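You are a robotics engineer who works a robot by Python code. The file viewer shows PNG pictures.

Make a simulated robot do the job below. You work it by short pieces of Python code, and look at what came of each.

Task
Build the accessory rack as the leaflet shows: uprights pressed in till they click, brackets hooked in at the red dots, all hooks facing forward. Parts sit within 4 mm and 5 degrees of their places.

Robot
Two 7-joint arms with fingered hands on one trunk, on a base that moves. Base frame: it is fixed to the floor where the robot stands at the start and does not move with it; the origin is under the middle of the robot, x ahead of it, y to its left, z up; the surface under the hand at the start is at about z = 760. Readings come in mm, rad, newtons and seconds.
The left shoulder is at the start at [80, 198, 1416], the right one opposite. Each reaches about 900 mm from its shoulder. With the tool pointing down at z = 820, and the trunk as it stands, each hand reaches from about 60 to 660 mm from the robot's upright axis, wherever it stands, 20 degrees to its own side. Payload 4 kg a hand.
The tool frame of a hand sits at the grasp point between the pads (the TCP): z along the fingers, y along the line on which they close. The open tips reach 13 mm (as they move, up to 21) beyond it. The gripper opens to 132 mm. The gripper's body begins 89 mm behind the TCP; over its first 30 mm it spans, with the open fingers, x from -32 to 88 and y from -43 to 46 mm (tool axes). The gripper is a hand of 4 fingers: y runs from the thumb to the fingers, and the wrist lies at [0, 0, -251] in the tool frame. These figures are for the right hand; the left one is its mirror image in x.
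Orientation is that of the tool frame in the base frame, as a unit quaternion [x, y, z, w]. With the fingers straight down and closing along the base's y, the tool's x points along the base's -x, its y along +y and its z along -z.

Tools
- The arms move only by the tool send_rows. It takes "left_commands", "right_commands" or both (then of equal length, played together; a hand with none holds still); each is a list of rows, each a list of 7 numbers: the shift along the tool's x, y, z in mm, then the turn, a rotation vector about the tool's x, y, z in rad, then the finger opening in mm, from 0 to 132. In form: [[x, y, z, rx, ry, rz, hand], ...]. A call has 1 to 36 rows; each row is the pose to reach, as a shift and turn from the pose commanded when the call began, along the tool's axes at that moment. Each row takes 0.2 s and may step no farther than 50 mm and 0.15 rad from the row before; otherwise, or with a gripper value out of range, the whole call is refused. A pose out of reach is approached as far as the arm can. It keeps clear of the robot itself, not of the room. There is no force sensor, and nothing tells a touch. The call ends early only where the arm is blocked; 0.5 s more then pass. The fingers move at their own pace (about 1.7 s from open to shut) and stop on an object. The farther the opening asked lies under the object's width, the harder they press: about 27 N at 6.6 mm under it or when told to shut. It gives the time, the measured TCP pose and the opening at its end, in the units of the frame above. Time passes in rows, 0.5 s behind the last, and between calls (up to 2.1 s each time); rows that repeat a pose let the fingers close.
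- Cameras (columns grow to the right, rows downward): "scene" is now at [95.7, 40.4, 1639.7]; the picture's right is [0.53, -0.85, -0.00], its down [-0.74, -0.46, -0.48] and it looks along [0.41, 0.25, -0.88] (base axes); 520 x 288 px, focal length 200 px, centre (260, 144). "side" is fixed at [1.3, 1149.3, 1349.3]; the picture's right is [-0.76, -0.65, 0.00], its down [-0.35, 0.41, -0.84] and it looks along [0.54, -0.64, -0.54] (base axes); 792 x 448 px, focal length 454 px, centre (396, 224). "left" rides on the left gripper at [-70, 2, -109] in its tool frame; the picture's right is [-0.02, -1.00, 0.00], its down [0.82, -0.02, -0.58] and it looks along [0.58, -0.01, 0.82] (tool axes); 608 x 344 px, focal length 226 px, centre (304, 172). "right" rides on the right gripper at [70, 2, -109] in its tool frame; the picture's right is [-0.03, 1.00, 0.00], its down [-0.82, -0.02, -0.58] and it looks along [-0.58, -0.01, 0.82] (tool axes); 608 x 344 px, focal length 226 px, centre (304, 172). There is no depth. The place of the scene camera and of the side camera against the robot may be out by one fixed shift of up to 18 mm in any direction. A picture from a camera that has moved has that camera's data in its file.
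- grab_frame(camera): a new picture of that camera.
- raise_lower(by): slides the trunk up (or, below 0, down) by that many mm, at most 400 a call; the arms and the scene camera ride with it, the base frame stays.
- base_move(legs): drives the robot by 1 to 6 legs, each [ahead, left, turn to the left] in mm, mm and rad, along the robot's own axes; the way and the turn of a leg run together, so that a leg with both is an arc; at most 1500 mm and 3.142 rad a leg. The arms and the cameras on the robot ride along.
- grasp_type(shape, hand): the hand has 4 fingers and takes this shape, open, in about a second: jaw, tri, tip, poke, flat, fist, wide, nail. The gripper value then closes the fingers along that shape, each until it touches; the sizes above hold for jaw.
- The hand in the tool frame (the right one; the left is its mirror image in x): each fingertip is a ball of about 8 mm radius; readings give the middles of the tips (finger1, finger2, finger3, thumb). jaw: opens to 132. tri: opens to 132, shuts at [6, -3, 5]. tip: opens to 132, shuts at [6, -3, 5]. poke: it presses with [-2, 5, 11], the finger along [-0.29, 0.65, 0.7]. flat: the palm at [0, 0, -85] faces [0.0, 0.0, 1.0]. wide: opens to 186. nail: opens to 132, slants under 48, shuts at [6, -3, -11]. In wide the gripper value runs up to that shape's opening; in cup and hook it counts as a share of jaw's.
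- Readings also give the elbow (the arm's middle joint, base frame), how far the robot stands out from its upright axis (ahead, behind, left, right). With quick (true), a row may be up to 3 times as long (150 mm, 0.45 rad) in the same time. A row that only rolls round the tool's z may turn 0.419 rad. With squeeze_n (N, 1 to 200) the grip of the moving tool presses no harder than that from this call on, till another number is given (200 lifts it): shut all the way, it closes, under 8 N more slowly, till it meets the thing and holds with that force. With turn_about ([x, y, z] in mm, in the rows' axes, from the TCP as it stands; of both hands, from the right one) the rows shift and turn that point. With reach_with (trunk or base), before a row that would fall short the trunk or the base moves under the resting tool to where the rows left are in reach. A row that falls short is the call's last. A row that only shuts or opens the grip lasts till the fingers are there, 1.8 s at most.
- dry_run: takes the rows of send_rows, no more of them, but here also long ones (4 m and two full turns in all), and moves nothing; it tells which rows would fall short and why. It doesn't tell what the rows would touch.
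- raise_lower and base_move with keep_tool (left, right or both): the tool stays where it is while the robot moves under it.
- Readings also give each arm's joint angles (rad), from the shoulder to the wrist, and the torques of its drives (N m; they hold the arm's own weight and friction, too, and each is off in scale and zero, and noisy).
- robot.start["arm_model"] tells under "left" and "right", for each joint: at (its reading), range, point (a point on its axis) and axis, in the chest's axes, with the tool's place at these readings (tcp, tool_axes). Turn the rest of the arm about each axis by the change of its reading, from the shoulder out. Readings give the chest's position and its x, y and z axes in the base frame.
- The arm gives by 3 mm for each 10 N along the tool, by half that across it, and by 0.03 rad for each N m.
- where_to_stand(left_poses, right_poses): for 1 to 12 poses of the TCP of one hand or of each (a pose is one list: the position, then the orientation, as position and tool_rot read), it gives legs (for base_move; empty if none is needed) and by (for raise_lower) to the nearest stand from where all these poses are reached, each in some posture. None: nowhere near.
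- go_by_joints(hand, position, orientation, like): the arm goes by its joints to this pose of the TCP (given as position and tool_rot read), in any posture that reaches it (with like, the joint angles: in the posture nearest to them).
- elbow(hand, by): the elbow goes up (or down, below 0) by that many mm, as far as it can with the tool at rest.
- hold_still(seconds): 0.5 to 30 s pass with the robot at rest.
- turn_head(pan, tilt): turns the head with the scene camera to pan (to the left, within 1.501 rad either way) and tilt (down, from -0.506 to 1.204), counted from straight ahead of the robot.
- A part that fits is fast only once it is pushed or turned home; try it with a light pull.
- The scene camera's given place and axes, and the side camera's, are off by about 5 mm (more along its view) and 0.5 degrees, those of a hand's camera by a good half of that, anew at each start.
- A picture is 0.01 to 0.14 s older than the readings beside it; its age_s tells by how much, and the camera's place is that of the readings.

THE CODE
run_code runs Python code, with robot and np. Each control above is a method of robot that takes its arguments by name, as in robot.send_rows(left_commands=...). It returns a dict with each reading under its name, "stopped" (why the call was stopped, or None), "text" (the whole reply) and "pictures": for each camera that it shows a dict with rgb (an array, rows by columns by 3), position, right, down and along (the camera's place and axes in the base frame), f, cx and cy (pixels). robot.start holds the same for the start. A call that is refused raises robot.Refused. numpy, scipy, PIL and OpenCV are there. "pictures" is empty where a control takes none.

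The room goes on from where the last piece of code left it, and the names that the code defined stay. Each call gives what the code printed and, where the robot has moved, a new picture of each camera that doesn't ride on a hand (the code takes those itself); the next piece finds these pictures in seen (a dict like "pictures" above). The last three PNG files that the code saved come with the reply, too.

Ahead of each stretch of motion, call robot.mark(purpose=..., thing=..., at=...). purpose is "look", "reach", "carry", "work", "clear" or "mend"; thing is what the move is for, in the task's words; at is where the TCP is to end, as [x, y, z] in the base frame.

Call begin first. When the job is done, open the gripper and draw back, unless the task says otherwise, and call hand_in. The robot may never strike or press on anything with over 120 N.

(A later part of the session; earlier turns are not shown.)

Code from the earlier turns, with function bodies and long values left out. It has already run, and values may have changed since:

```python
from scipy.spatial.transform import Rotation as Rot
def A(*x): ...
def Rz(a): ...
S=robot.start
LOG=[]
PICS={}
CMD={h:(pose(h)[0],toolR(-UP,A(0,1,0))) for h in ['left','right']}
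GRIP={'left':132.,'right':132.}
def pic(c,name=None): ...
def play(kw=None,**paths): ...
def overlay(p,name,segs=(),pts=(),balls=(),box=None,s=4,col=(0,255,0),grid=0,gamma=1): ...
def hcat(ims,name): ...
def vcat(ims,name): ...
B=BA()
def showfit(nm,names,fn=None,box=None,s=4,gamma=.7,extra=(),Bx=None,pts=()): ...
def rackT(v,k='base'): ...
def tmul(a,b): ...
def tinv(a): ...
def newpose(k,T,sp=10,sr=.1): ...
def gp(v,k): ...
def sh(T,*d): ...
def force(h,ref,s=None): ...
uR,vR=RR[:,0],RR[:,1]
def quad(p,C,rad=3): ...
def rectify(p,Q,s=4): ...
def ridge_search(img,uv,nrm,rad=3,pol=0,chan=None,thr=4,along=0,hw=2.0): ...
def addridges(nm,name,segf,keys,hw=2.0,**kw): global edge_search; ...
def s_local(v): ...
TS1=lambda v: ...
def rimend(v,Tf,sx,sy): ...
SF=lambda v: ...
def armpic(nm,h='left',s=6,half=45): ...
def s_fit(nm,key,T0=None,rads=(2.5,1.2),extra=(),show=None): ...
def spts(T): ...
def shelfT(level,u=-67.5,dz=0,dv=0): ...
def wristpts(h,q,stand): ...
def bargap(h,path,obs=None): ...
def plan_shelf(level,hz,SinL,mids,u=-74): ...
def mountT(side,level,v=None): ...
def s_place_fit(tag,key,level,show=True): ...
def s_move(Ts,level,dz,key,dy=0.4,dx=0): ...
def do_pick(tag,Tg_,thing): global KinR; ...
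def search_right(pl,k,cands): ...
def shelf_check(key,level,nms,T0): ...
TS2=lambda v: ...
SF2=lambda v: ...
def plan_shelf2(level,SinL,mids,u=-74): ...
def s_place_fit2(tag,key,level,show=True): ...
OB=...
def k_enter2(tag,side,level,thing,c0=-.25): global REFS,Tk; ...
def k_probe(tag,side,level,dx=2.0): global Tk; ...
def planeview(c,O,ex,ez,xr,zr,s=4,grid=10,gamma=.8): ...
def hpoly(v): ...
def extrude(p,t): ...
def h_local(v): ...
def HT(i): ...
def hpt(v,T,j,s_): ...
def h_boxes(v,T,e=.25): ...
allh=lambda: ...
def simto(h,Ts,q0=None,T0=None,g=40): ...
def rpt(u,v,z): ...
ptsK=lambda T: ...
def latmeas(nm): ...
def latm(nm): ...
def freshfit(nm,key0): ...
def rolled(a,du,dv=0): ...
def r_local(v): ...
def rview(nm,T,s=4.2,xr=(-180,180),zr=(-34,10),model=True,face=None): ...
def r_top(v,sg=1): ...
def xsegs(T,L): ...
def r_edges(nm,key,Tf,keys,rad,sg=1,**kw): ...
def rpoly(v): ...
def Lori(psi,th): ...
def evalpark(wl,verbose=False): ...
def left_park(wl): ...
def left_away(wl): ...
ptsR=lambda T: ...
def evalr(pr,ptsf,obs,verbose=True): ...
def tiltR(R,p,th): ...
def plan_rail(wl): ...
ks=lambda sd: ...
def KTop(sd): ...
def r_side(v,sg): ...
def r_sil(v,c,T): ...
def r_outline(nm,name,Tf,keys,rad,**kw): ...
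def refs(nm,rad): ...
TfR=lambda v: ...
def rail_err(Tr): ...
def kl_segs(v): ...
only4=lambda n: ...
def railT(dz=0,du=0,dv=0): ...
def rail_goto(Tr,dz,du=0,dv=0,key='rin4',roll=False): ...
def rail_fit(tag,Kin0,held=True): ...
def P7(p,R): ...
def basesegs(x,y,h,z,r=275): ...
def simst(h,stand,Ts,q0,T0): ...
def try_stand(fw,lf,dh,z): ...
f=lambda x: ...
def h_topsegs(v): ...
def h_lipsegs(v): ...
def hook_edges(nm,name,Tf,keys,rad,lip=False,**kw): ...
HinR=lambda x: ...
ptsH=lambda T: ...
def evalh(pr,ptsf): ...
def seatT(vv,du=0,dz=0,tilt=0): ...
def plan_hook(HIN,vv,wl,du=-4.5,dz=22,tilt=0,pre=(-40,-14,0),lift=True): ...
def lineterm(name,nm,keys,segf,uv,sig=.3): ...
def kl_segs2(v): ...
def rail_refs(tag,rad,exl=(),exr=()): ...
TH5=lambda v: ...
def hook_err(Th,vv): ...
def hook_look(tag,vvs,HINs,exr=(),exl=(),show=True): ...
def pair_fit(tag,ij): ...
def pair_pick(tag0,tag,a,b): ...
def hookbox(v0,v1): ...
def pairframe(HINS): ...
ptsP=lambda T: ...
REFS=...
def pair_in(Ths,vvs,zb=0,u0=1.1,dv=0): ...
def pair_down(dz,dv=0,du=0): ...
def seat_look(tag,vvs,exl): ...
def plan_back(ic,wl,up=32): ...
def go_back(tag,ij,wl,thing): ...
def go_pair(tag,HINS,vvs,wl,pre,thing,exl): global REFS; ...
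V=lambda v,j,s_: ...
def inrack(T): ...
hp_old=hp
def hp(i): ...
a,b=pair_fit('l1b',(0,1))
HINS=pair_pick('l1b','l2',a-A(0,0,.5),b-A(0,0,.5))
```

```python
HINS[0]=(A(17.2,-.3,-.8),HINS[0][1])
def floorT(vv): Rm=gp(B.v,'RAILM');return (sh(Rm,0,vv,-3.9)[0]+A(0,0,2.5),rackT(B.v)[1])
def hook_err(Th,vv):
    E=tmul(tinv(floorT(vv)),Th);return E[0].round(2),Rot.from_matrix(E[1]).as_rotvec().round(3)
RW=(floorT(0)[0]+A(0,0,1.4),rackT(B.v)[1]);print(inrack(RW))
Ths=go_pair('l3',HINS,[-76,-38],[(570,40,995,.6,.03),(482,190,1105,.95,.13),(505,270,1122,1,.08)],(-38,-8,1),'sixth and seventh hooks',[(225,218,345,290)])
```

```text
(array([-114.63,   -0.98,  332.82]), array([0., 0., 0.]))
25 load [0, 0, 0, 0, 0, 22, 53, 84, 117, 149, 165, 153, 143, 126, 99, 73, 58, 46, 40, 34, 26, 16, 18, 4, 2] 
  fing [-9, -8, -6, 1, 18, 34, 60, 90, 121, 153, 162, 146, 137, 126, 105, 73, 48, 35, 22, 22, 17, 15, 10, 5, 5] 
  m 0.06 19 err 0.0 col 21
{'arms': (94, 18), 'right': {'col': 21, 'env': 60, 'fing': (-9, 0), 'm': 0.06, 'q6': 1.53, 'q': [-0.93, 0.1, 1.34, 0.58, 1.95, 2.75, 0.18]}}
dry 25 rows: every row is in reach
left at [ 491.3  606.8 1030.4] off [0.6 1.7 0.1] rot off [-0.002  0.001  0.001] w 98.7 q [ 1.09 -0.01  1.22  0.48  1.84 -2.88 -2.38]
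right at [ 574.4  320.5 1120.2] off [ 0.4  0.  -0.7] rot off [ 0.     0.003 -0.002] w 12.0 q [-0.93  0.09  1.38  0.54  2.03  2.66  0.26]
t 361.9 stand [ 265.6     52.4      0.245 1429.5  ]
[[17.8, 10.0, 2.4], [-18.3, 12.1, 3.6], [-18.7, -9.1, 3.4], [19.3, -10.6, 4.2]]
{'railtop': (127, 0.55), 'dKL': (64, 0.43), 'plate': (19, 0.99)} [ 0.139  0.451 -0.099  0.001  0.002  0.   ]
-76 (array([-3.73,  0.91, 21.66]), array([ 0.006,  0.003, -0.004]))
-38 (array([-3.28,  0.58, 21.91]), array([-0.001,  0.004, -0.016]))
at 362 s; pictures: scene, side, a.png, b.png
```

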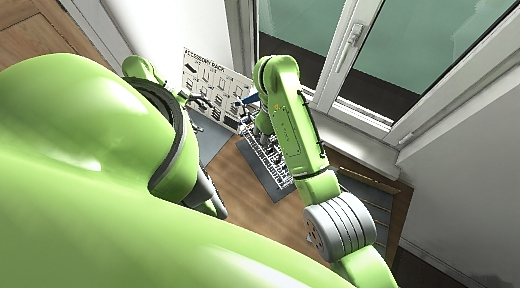

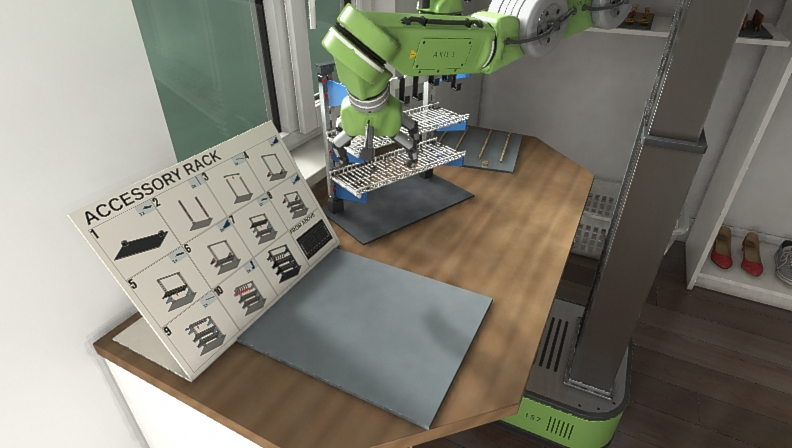

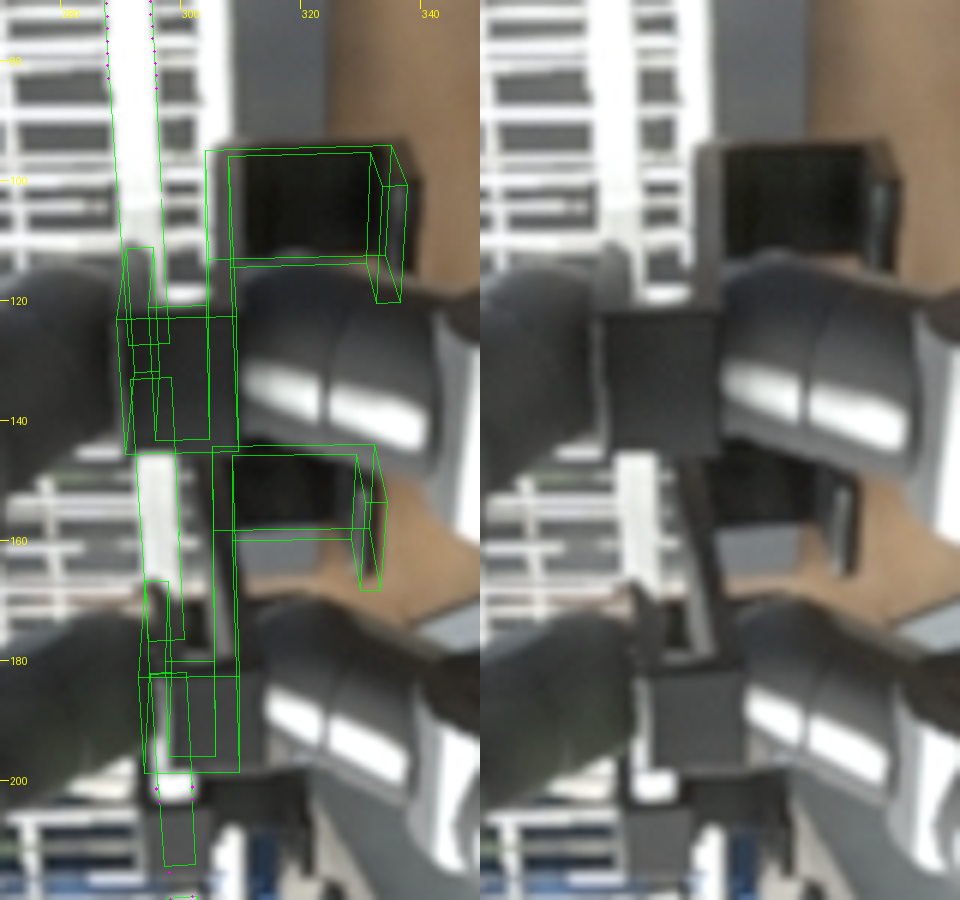

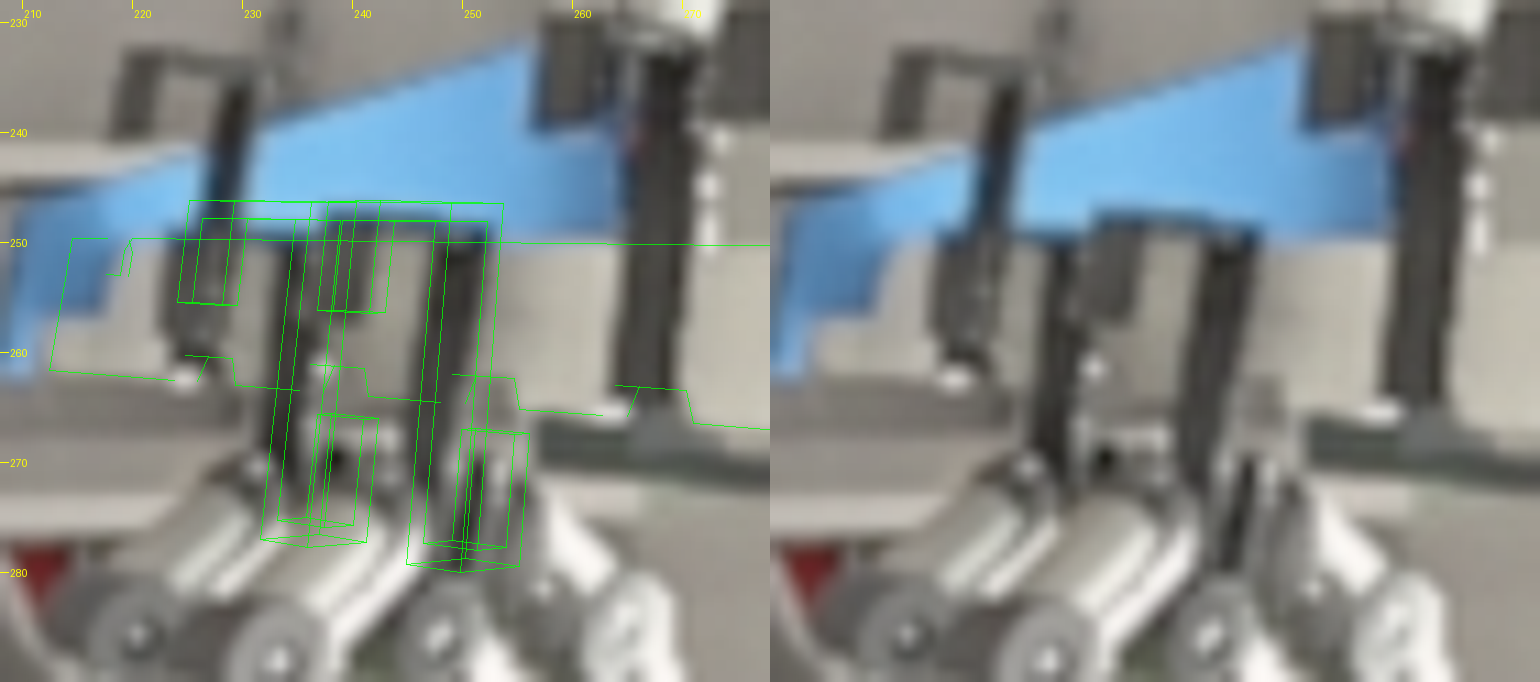

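```python
for c in('right','left'): pic(c,'l3b_'+c);B.usepic('l3b_'+c)
print(PICS['l3_left'].get('age_s'),PICS['l3b_left'].get('age_s'),S['right_fingertips'],S['right_position'])
hcat([overlay(B.cam(n),None,s=8,gamma=.65,box=(280,85,345,215),grid=5) for n in('l2_right','l3_right','l3b_right')],'a.png')
hcat([overlay(B.cam(n),None,s=14,gamma=.7,box=(212,228,268,288),grid=5) for n in('l3_left','l3b_left')],'b.png')
```

```text
0.12 0.12 [[17.8, 10.0, 2.4], [-18.3, 12.1, 3.6], [-18.7, -9.1, 3.4], [19.3, -10.6, 4.2]] [574.4, 320.5, 1120.2]
at 362 s; pictures: a.png, b.png
```

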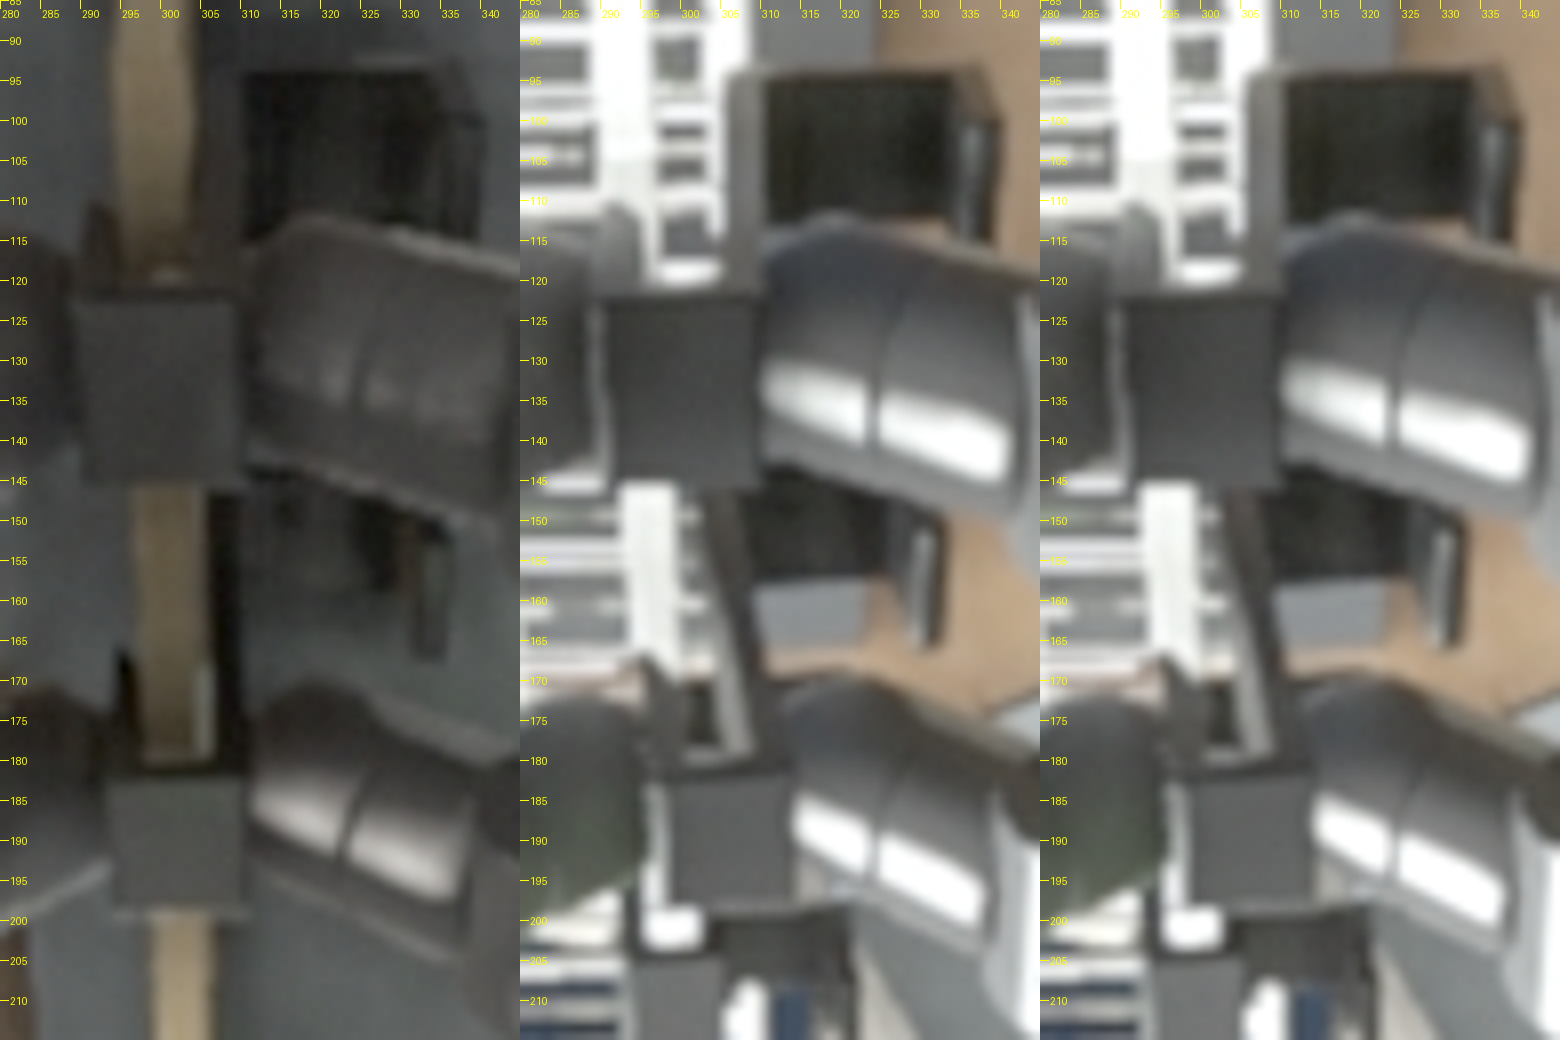

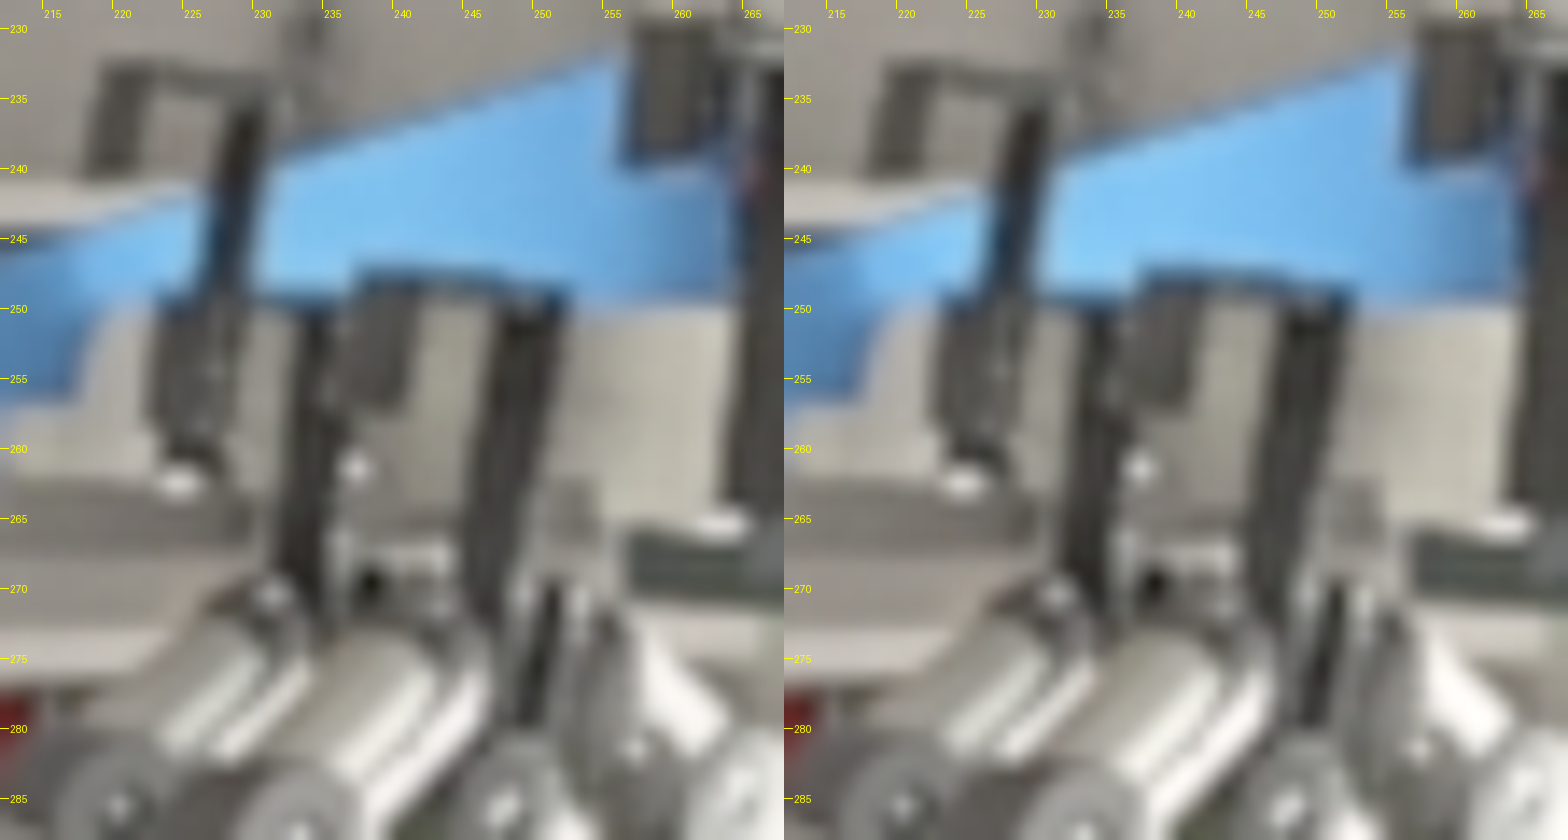

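```python
tag='l3b';nr,nl=tag+'_right',tag+'_left';B.v['d_'+nl][:]=B.v['d_l3_left'];B.sg['d_'+nr][:]=[2,2,4,.004,.004,.003]
newpose('hA',HINS[0],1,.05);newpose('hB',HINS[1],2,.15);B.sg['hA'][2]=B.sg['hB'][2]=.7
TA=lambda v:tmul(B.tool(nr,v),gp(v,'hA'));TB=lambda v:tmul(B.tool(nr,v),gp(v,'hB'))
VA=lambda v,j,s_:hpt(v,TA(v),j,s_);VB=lambda v,j,s_:hpt(v,TB(v),j,s_)
B.points('hA@'+nr,nr,['hA'],lambda v:np.array([VA(v,0,-1),VA(v,1,-1),VA(v,0,1),VA(v,1,1),VA(v,2,-1),VA(v,3,-1),VA(v,6,-1),VA(v,5,-1),VA(v,11,-1)]),[(289,122.6),(309.7,122),(290.3,145.5),(310,146),(310.3,94.3),(333.5,94.3),(337,93),(340,100),(290.3,110.5)],sig=.5)
B.points('hB@'+nr,nr,['hB'],lambda v:np.array([VB(v,0,-1),VB(v,1,-1),VB(v,0,1),VB(v,1,1),VB(v,5,1),VB(v,5,-1),VB(v,11,-1),VB(v,2,1)]),[(296.8,182.8),(313.8,182),(297.3,199),(314,198.5),(332.6,166),(333.2,150.5),(294.3,166.7),(307.5,157.7)],sig=.5)
lineterm('hAB',nl,['hA','hB','d_'+nr],lambda v:[(VA(v,6,1),VA(v,7,1)),(VA(v,5,-1),VA(v,6,-1)),(VA(v,1,-1),VA(v,2,-1)),(VA(v,1,-1),VA(v,2,-1)),(VB(v,6,1),VB(v,7,1)),(VB(v,4,1),VB(v,5,1)),(VB(v,5,-1),VB(v,6,-1)),(VB(v,1,-1),VB(v,2,-1)),(VB(v,1,-1),VB(v,2,-1)),(VB(v,7,1),VB(v,8,1)),(VB(v,7,1),VB(v,8,1))],
 [(232,248.9),(222.7,254),(232.7,253),(231.6,268),(245,247.4),(240,257.2),(236.6,252),(247.2,252),(244.7,268),(252.3,252),(250,262)],sig=.4)
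for rad in(2.5,1.5,1.2):
    rail_refs(tag,rad,exr=[(280,85,345,200)],exl=[(225,218,345,290)])
    B.solve(free=['d_'+nl,'d_'+nr,'hA','hB'],iters=6,verbose=rad<1.3,only=lambda n:n.split('@')[-1] in(nl,nr))
B.pr('d_'+nr,'hA','hB');print(hook_err(TA(B.v),-76),hook_err(TB(B.v),-38))
sg=[tuple(x) for T in(TA(B.v),TB(B.v)) for x in xsegs(T,h_local(B.v))]
hcat([showfit(nr,['railtop','dKL'],None,s=4,gamma=.8,box=(250,0,360,300),extra=sg),showfit(nl,['rail'],None,s=18,gamma=.7,box=(212,228,268,288),extra=sg)],'a.png')
```

```text
{'hA@l3b_right': 0.91, 'hB@l3b_right': 0.89, 'hAB@l3b_left': 1.19, 'railtop@l3b_right': 0.63, 'dKL@l3b_right': 0.49, 'plate@l3b_right': 1.02, 'dKL@l3b_left': 0.47, 'dKR@l3b_left': 1.24, 'rail@l3b_left': 0.63, 'plate@l3b_left': 0.73}
d_l3b_right [-0.2252 -0.9128  1.7377 -0.0039  0.002  -0.0002] +- [0.0614 0.1064 0.3706 0.0017 0.0011 0.0004]
hA [ 0.707  -0.0614 -1.1037 -0.025   0.0141  0.0016] +- [0.2553 0.13   0.4895 0.0054 0.0073 0.0114]
hB [ 0.916   2.1751 -0.8812  0.0798  0.0233 -0.0163] +- [0.3702 0.1526 0.4164 0.0066 0.0093 0.0132]
(array([-3.77, -1.2 , 24.69]), array([-0.013,  0.028, -0.006])) (array([-5.54, -1.73, 24.53]), array([-0.029, -0.077, -0.   ]))
at 362 s; pictures: a.png
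```

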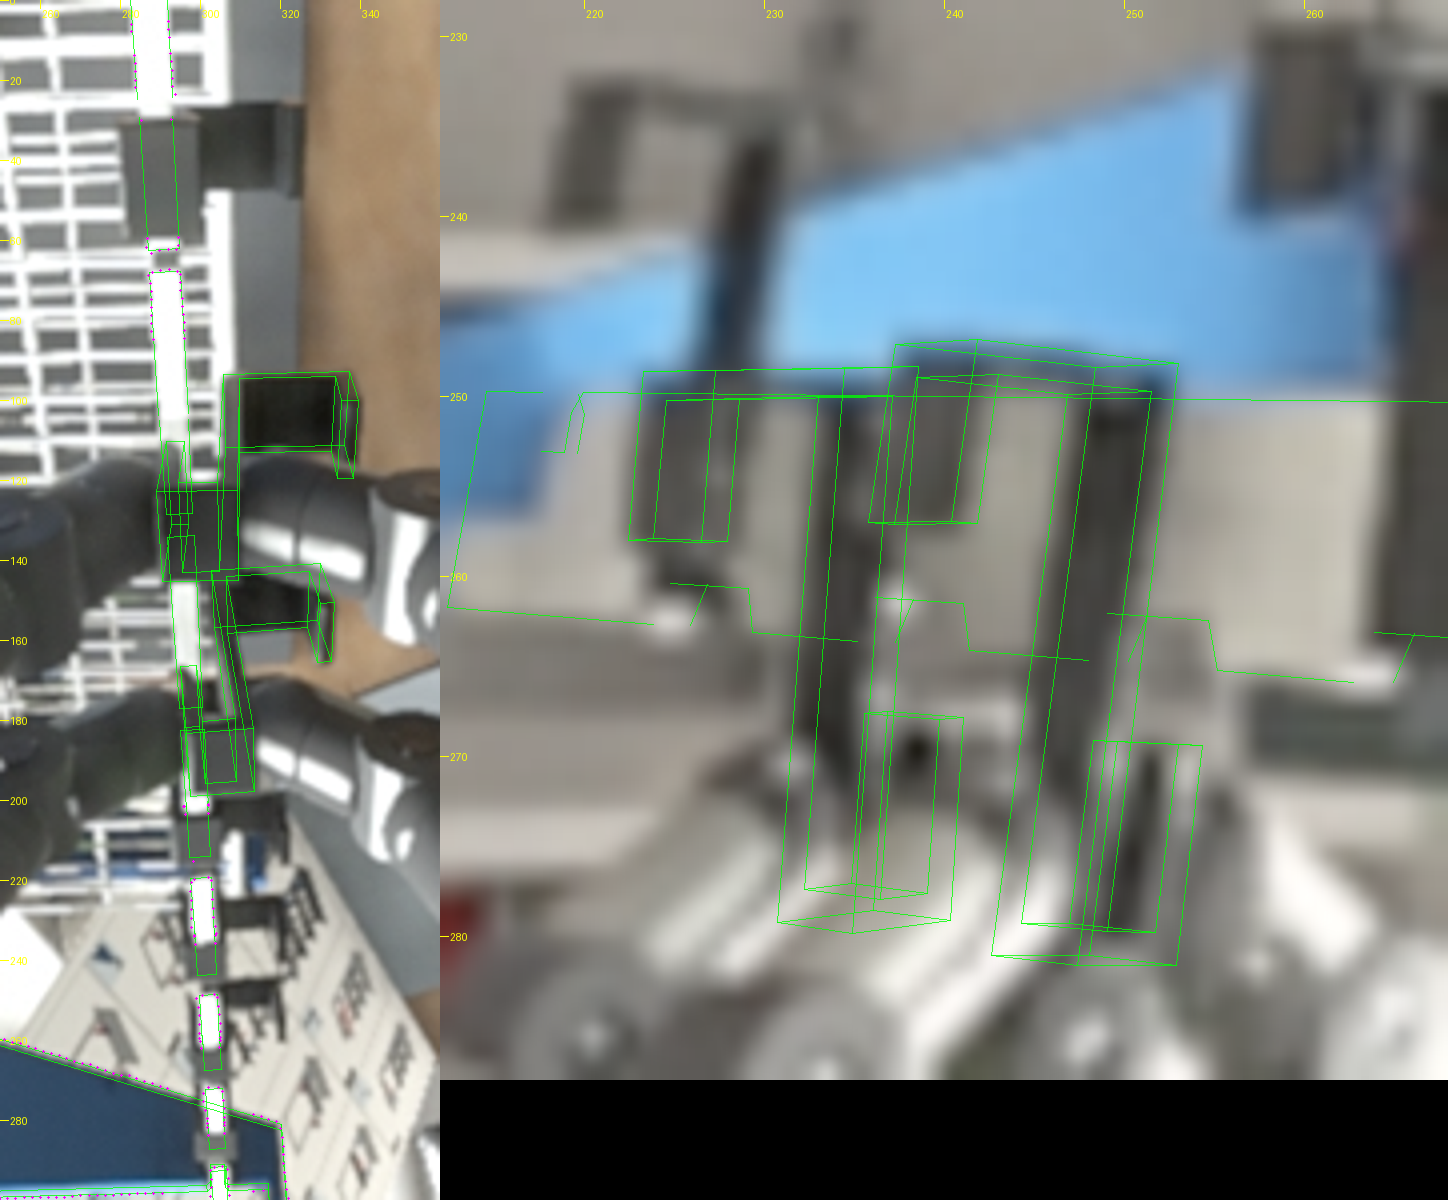

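```python
HINS=[gp(B.v,'hA'),gp(B.v,'hB')]
pC,RC=CMD['right'];g=GRIP['right'];d=5.3*uR+1.2*vR;z=lambda t:A(0,0,t-24.6)
r=play(right=[(pC+d*.7+z(23),RC,g),(pC+d+z(20.5),RC,g),(pC+d+z(16.5),RC,g),(pC+d+z(12.5),RC,g)]);print('F',force('right',REFS),S['right_fingertips'])
Ths=hook_look('l4',[-76,-38],HINS,exr=[(280,140,345,220)],exl=[(225,218,345,290)])
```

```text
F [-1.1 -3.   2. ] [[17.8, 10.0, 2.4], [-18.3, 12.1, 3.6], [-18.7, -9.1, 3.4], [18.2, -9.9, 3.6]]
{'railtop': (104, 0.94), 'dKL': (63, 0.39), 'plate': (20, 0.16)} [ 0.473  0.842 -0.151  0.001  0.    -0.001]
-76 (array([0.48, 1.6 , 9.97]), array([-0.008,  0.028, -0.006]))
-38 (array([-1.3 ,  1.07, 10.  ]), array([-0.024, -0.076, -0.   ]))
at 363 s; pictures: scene, side, a.png, b.png
```

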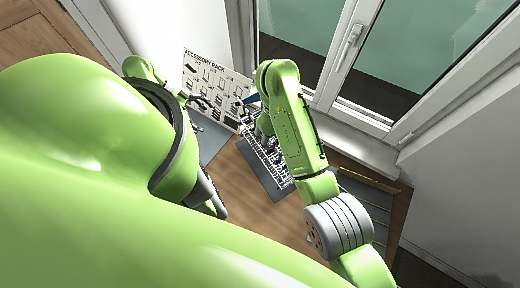

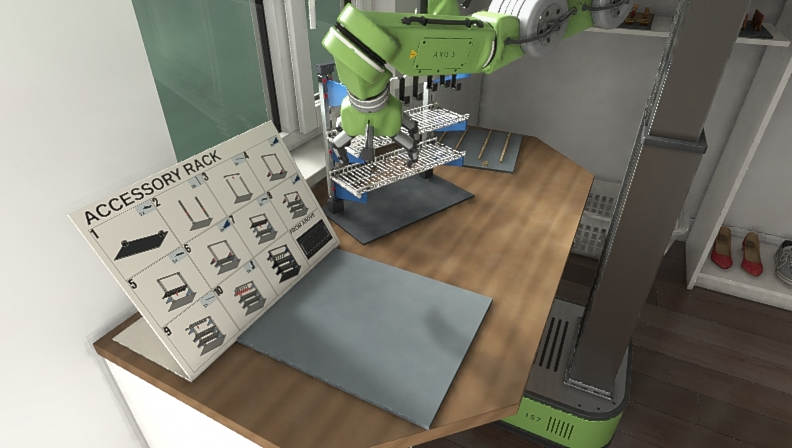

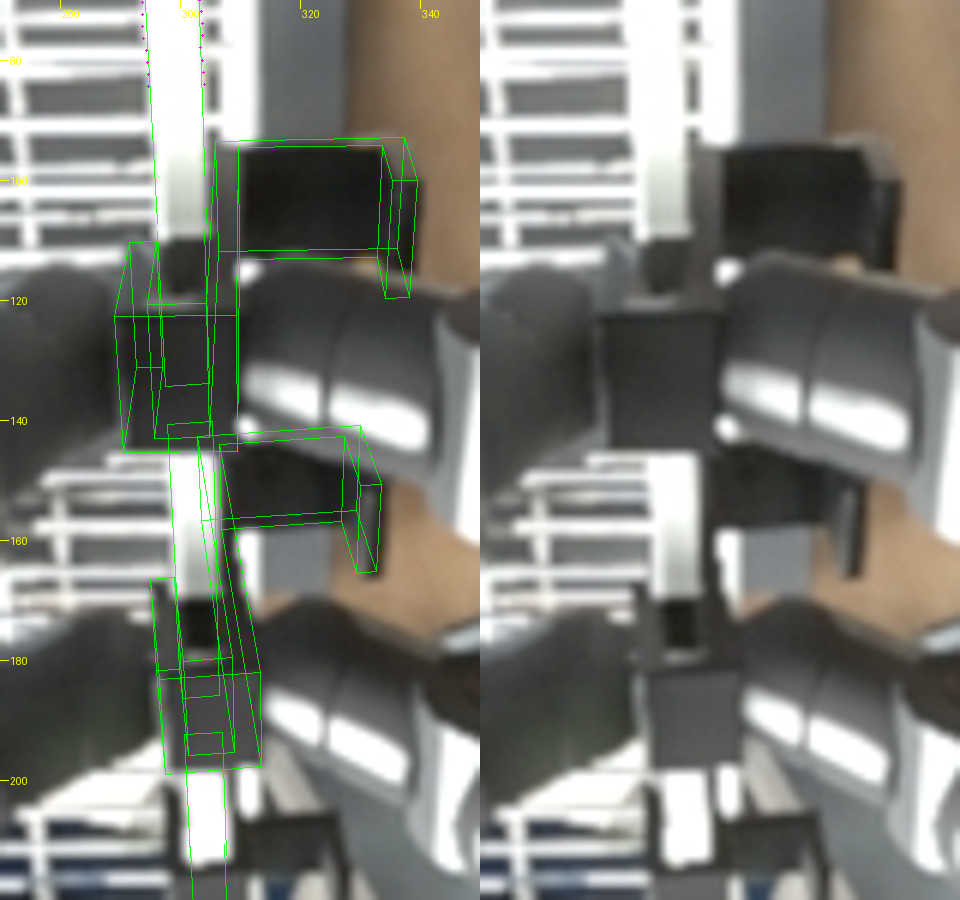

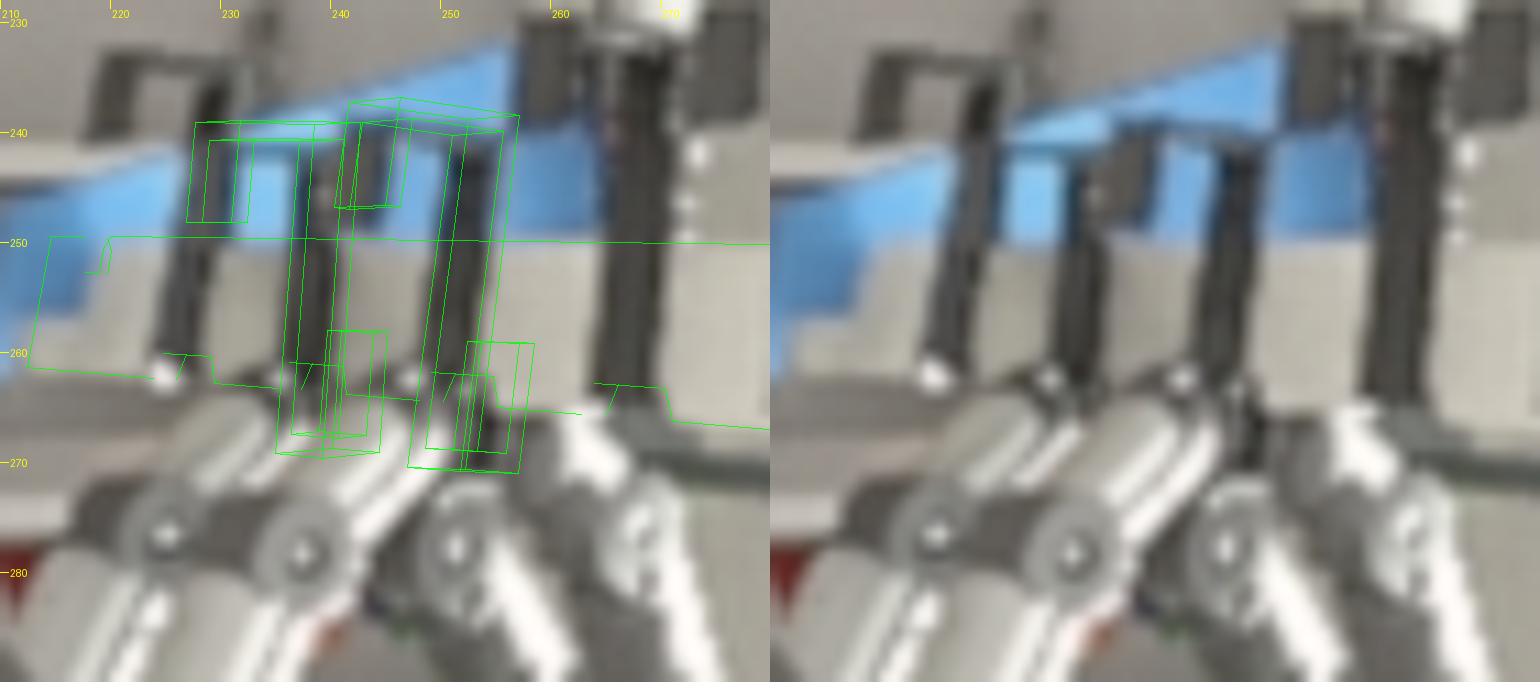

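```python
pair_down(12.2,dv=0,du=.6)
for c in('right','left'): pic(c,'l5_'+c);B.usepic('l5_'+c)
hcat([overlay(B.cam('l5_right'),None,s=4.3,gamma=.7,box=(262,0,358,300),grid=20),overlay(B.cam('l5_right'),None,s=10,gamma=.65,box=(280,85,345,214),grid=5)],'a.png')
vcat([overlay(B.cam(n),None,s=8,gamma=.7,box=(195,218,385,285),grid=10) for n in('l1_left','l5_left')],'b.png')
```

```text
[[17.7, 19.4, 5.3], [-17.3, 19.1, 4.9], [-18.0, -18.9, 4.4], [17.9, -19.3, 5.3]]
at 365 s; pictures: scene, side, a.png, b.png
```

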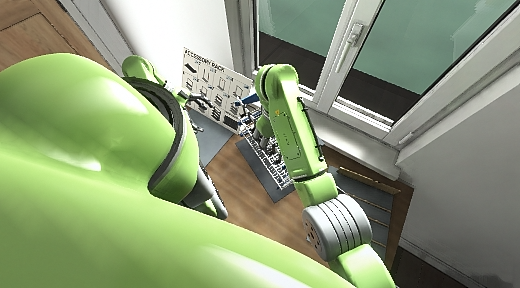

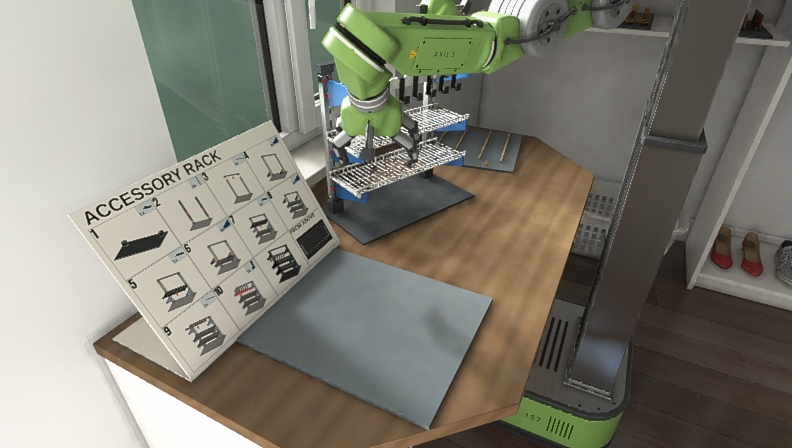

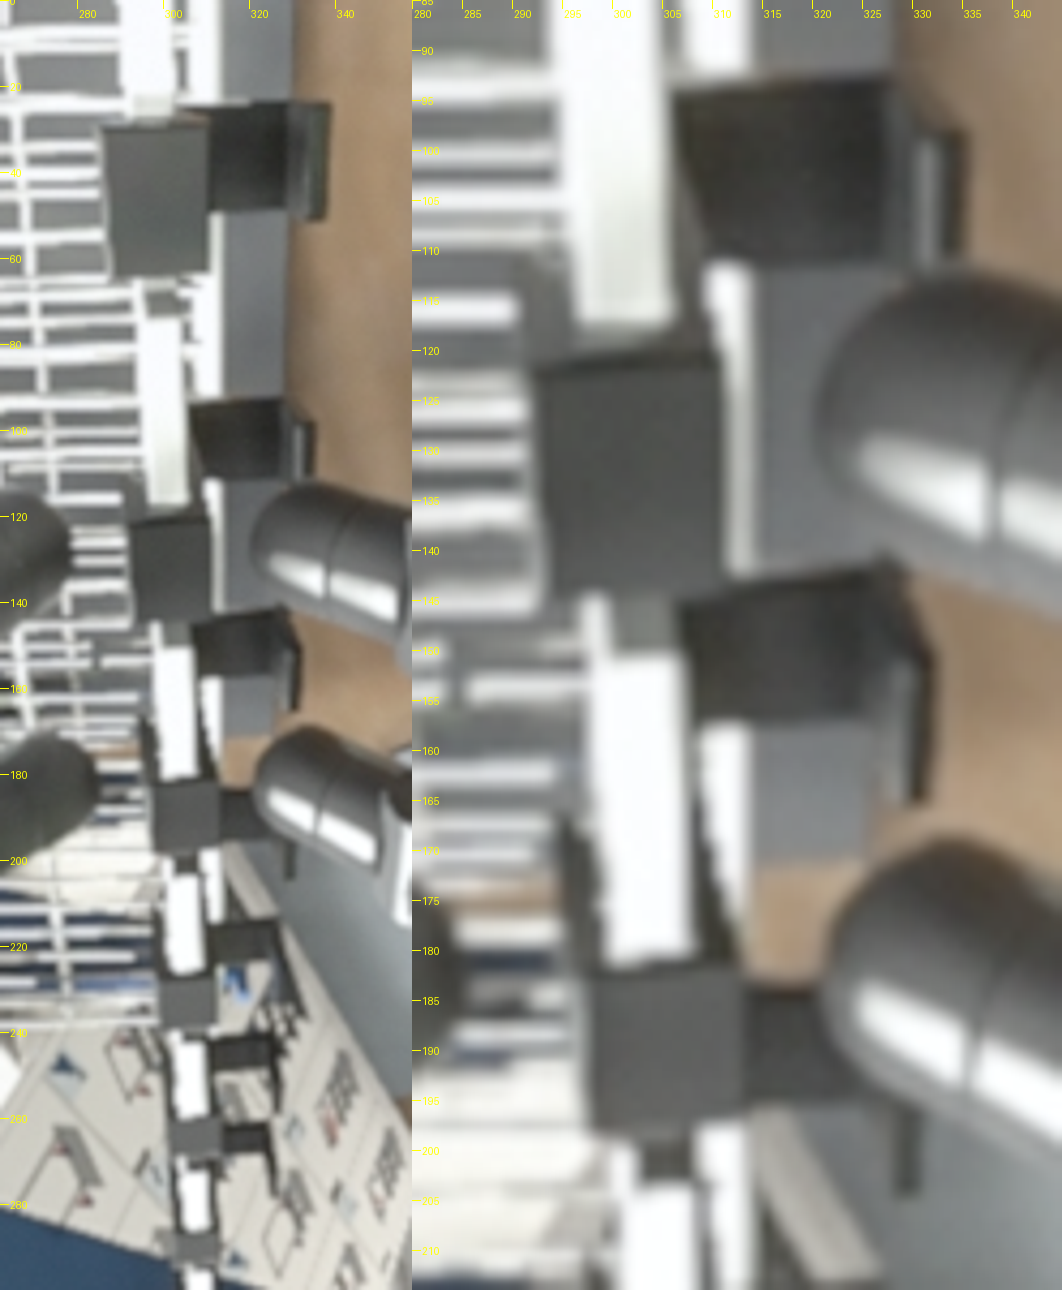

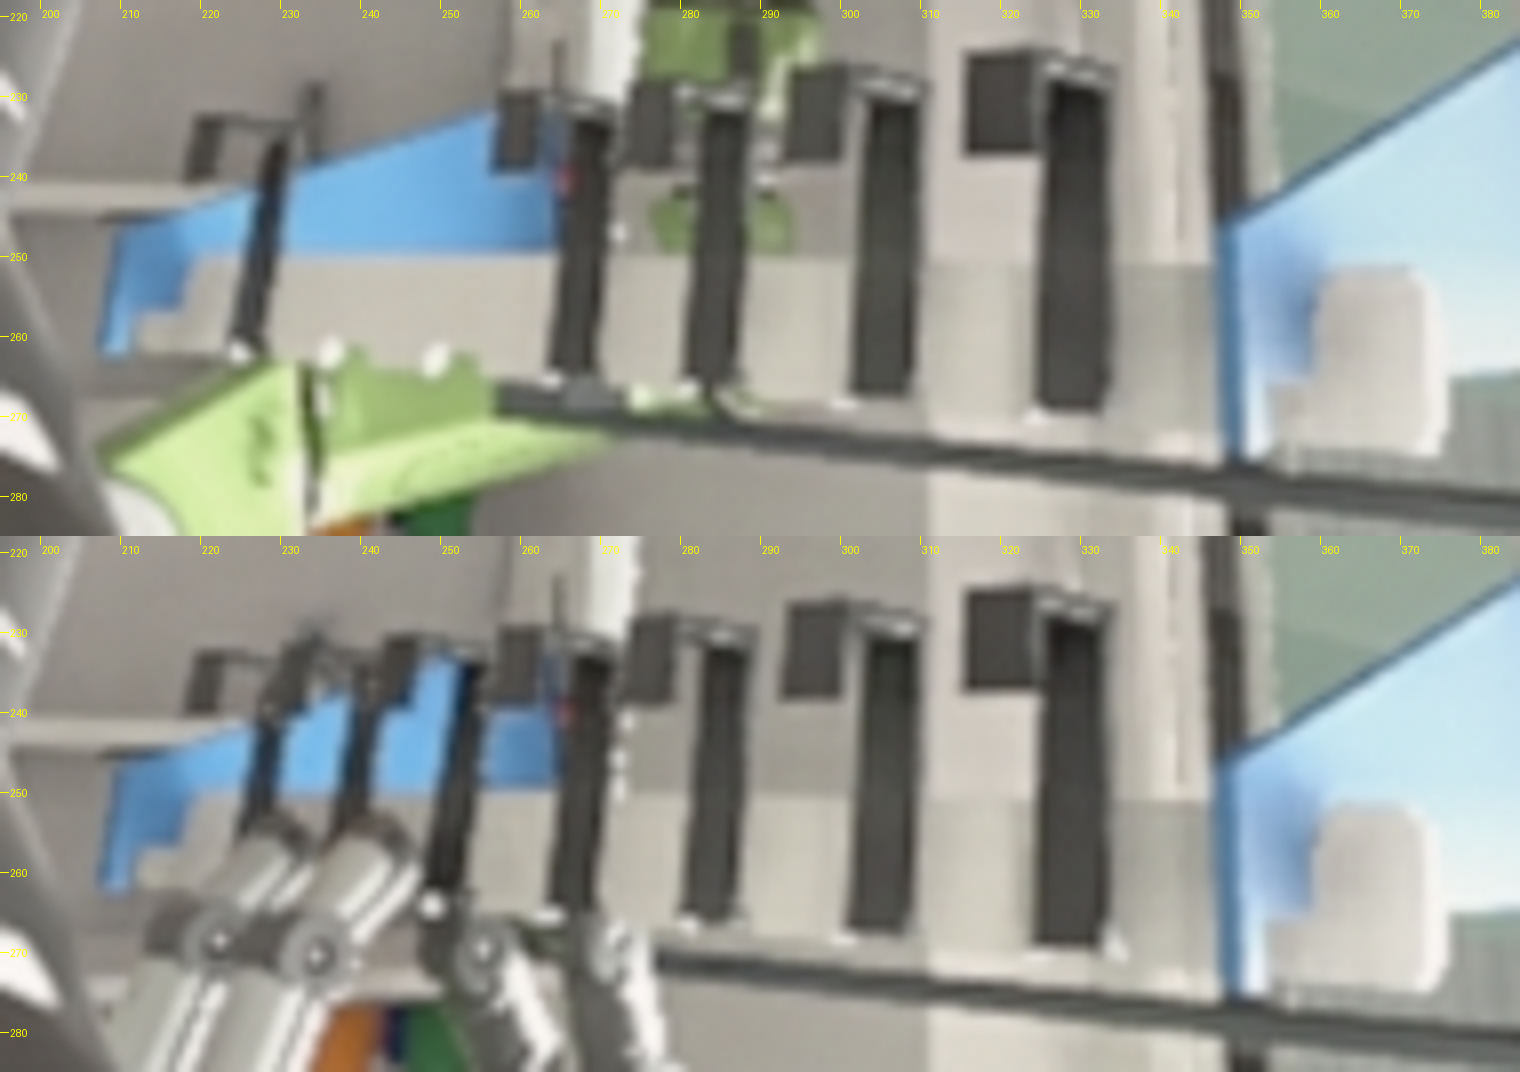

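```python
REFS=LOG[-1];P0,RC=CMD['right'];g=GRIP['right']
robot.mark(purpose='work',thing='sixth and seventh hooks',at=(P0+7.6*uR).tolist())
r=play(right=[(P0+4*uR,RC,g),(P0+6.4*uR,RC,g),(P0+7.6*uR,RC,g)]);print('F',force('right',REFS),S['right_fingertips'])
for c in('right','left'): pic(c,'l6_'+c);B.usepic('l6_'+c)
hcat([overlay(B.cam(n),None,s=8,gamma=.65,box=(265,85,355,214),grid=5) for n in('l5_right','l6_right')],'a.png')
vcat([overlay(B.cam(n),None,s=8,gamma=.7,box=(195,218,385,285),grid=10) for n in('l5_left','l6_left')],'b.png')
```

```text
F [-0.9  1.2 -0.5] [[17.9, 20.2, 4.6], [-17.6, 19.9, 4.7], [-17.1, -20.2, 5.0], [19.1, -19.9, 5.1]]
at 366 s; pictures: scene, side, a.png, b.png
```

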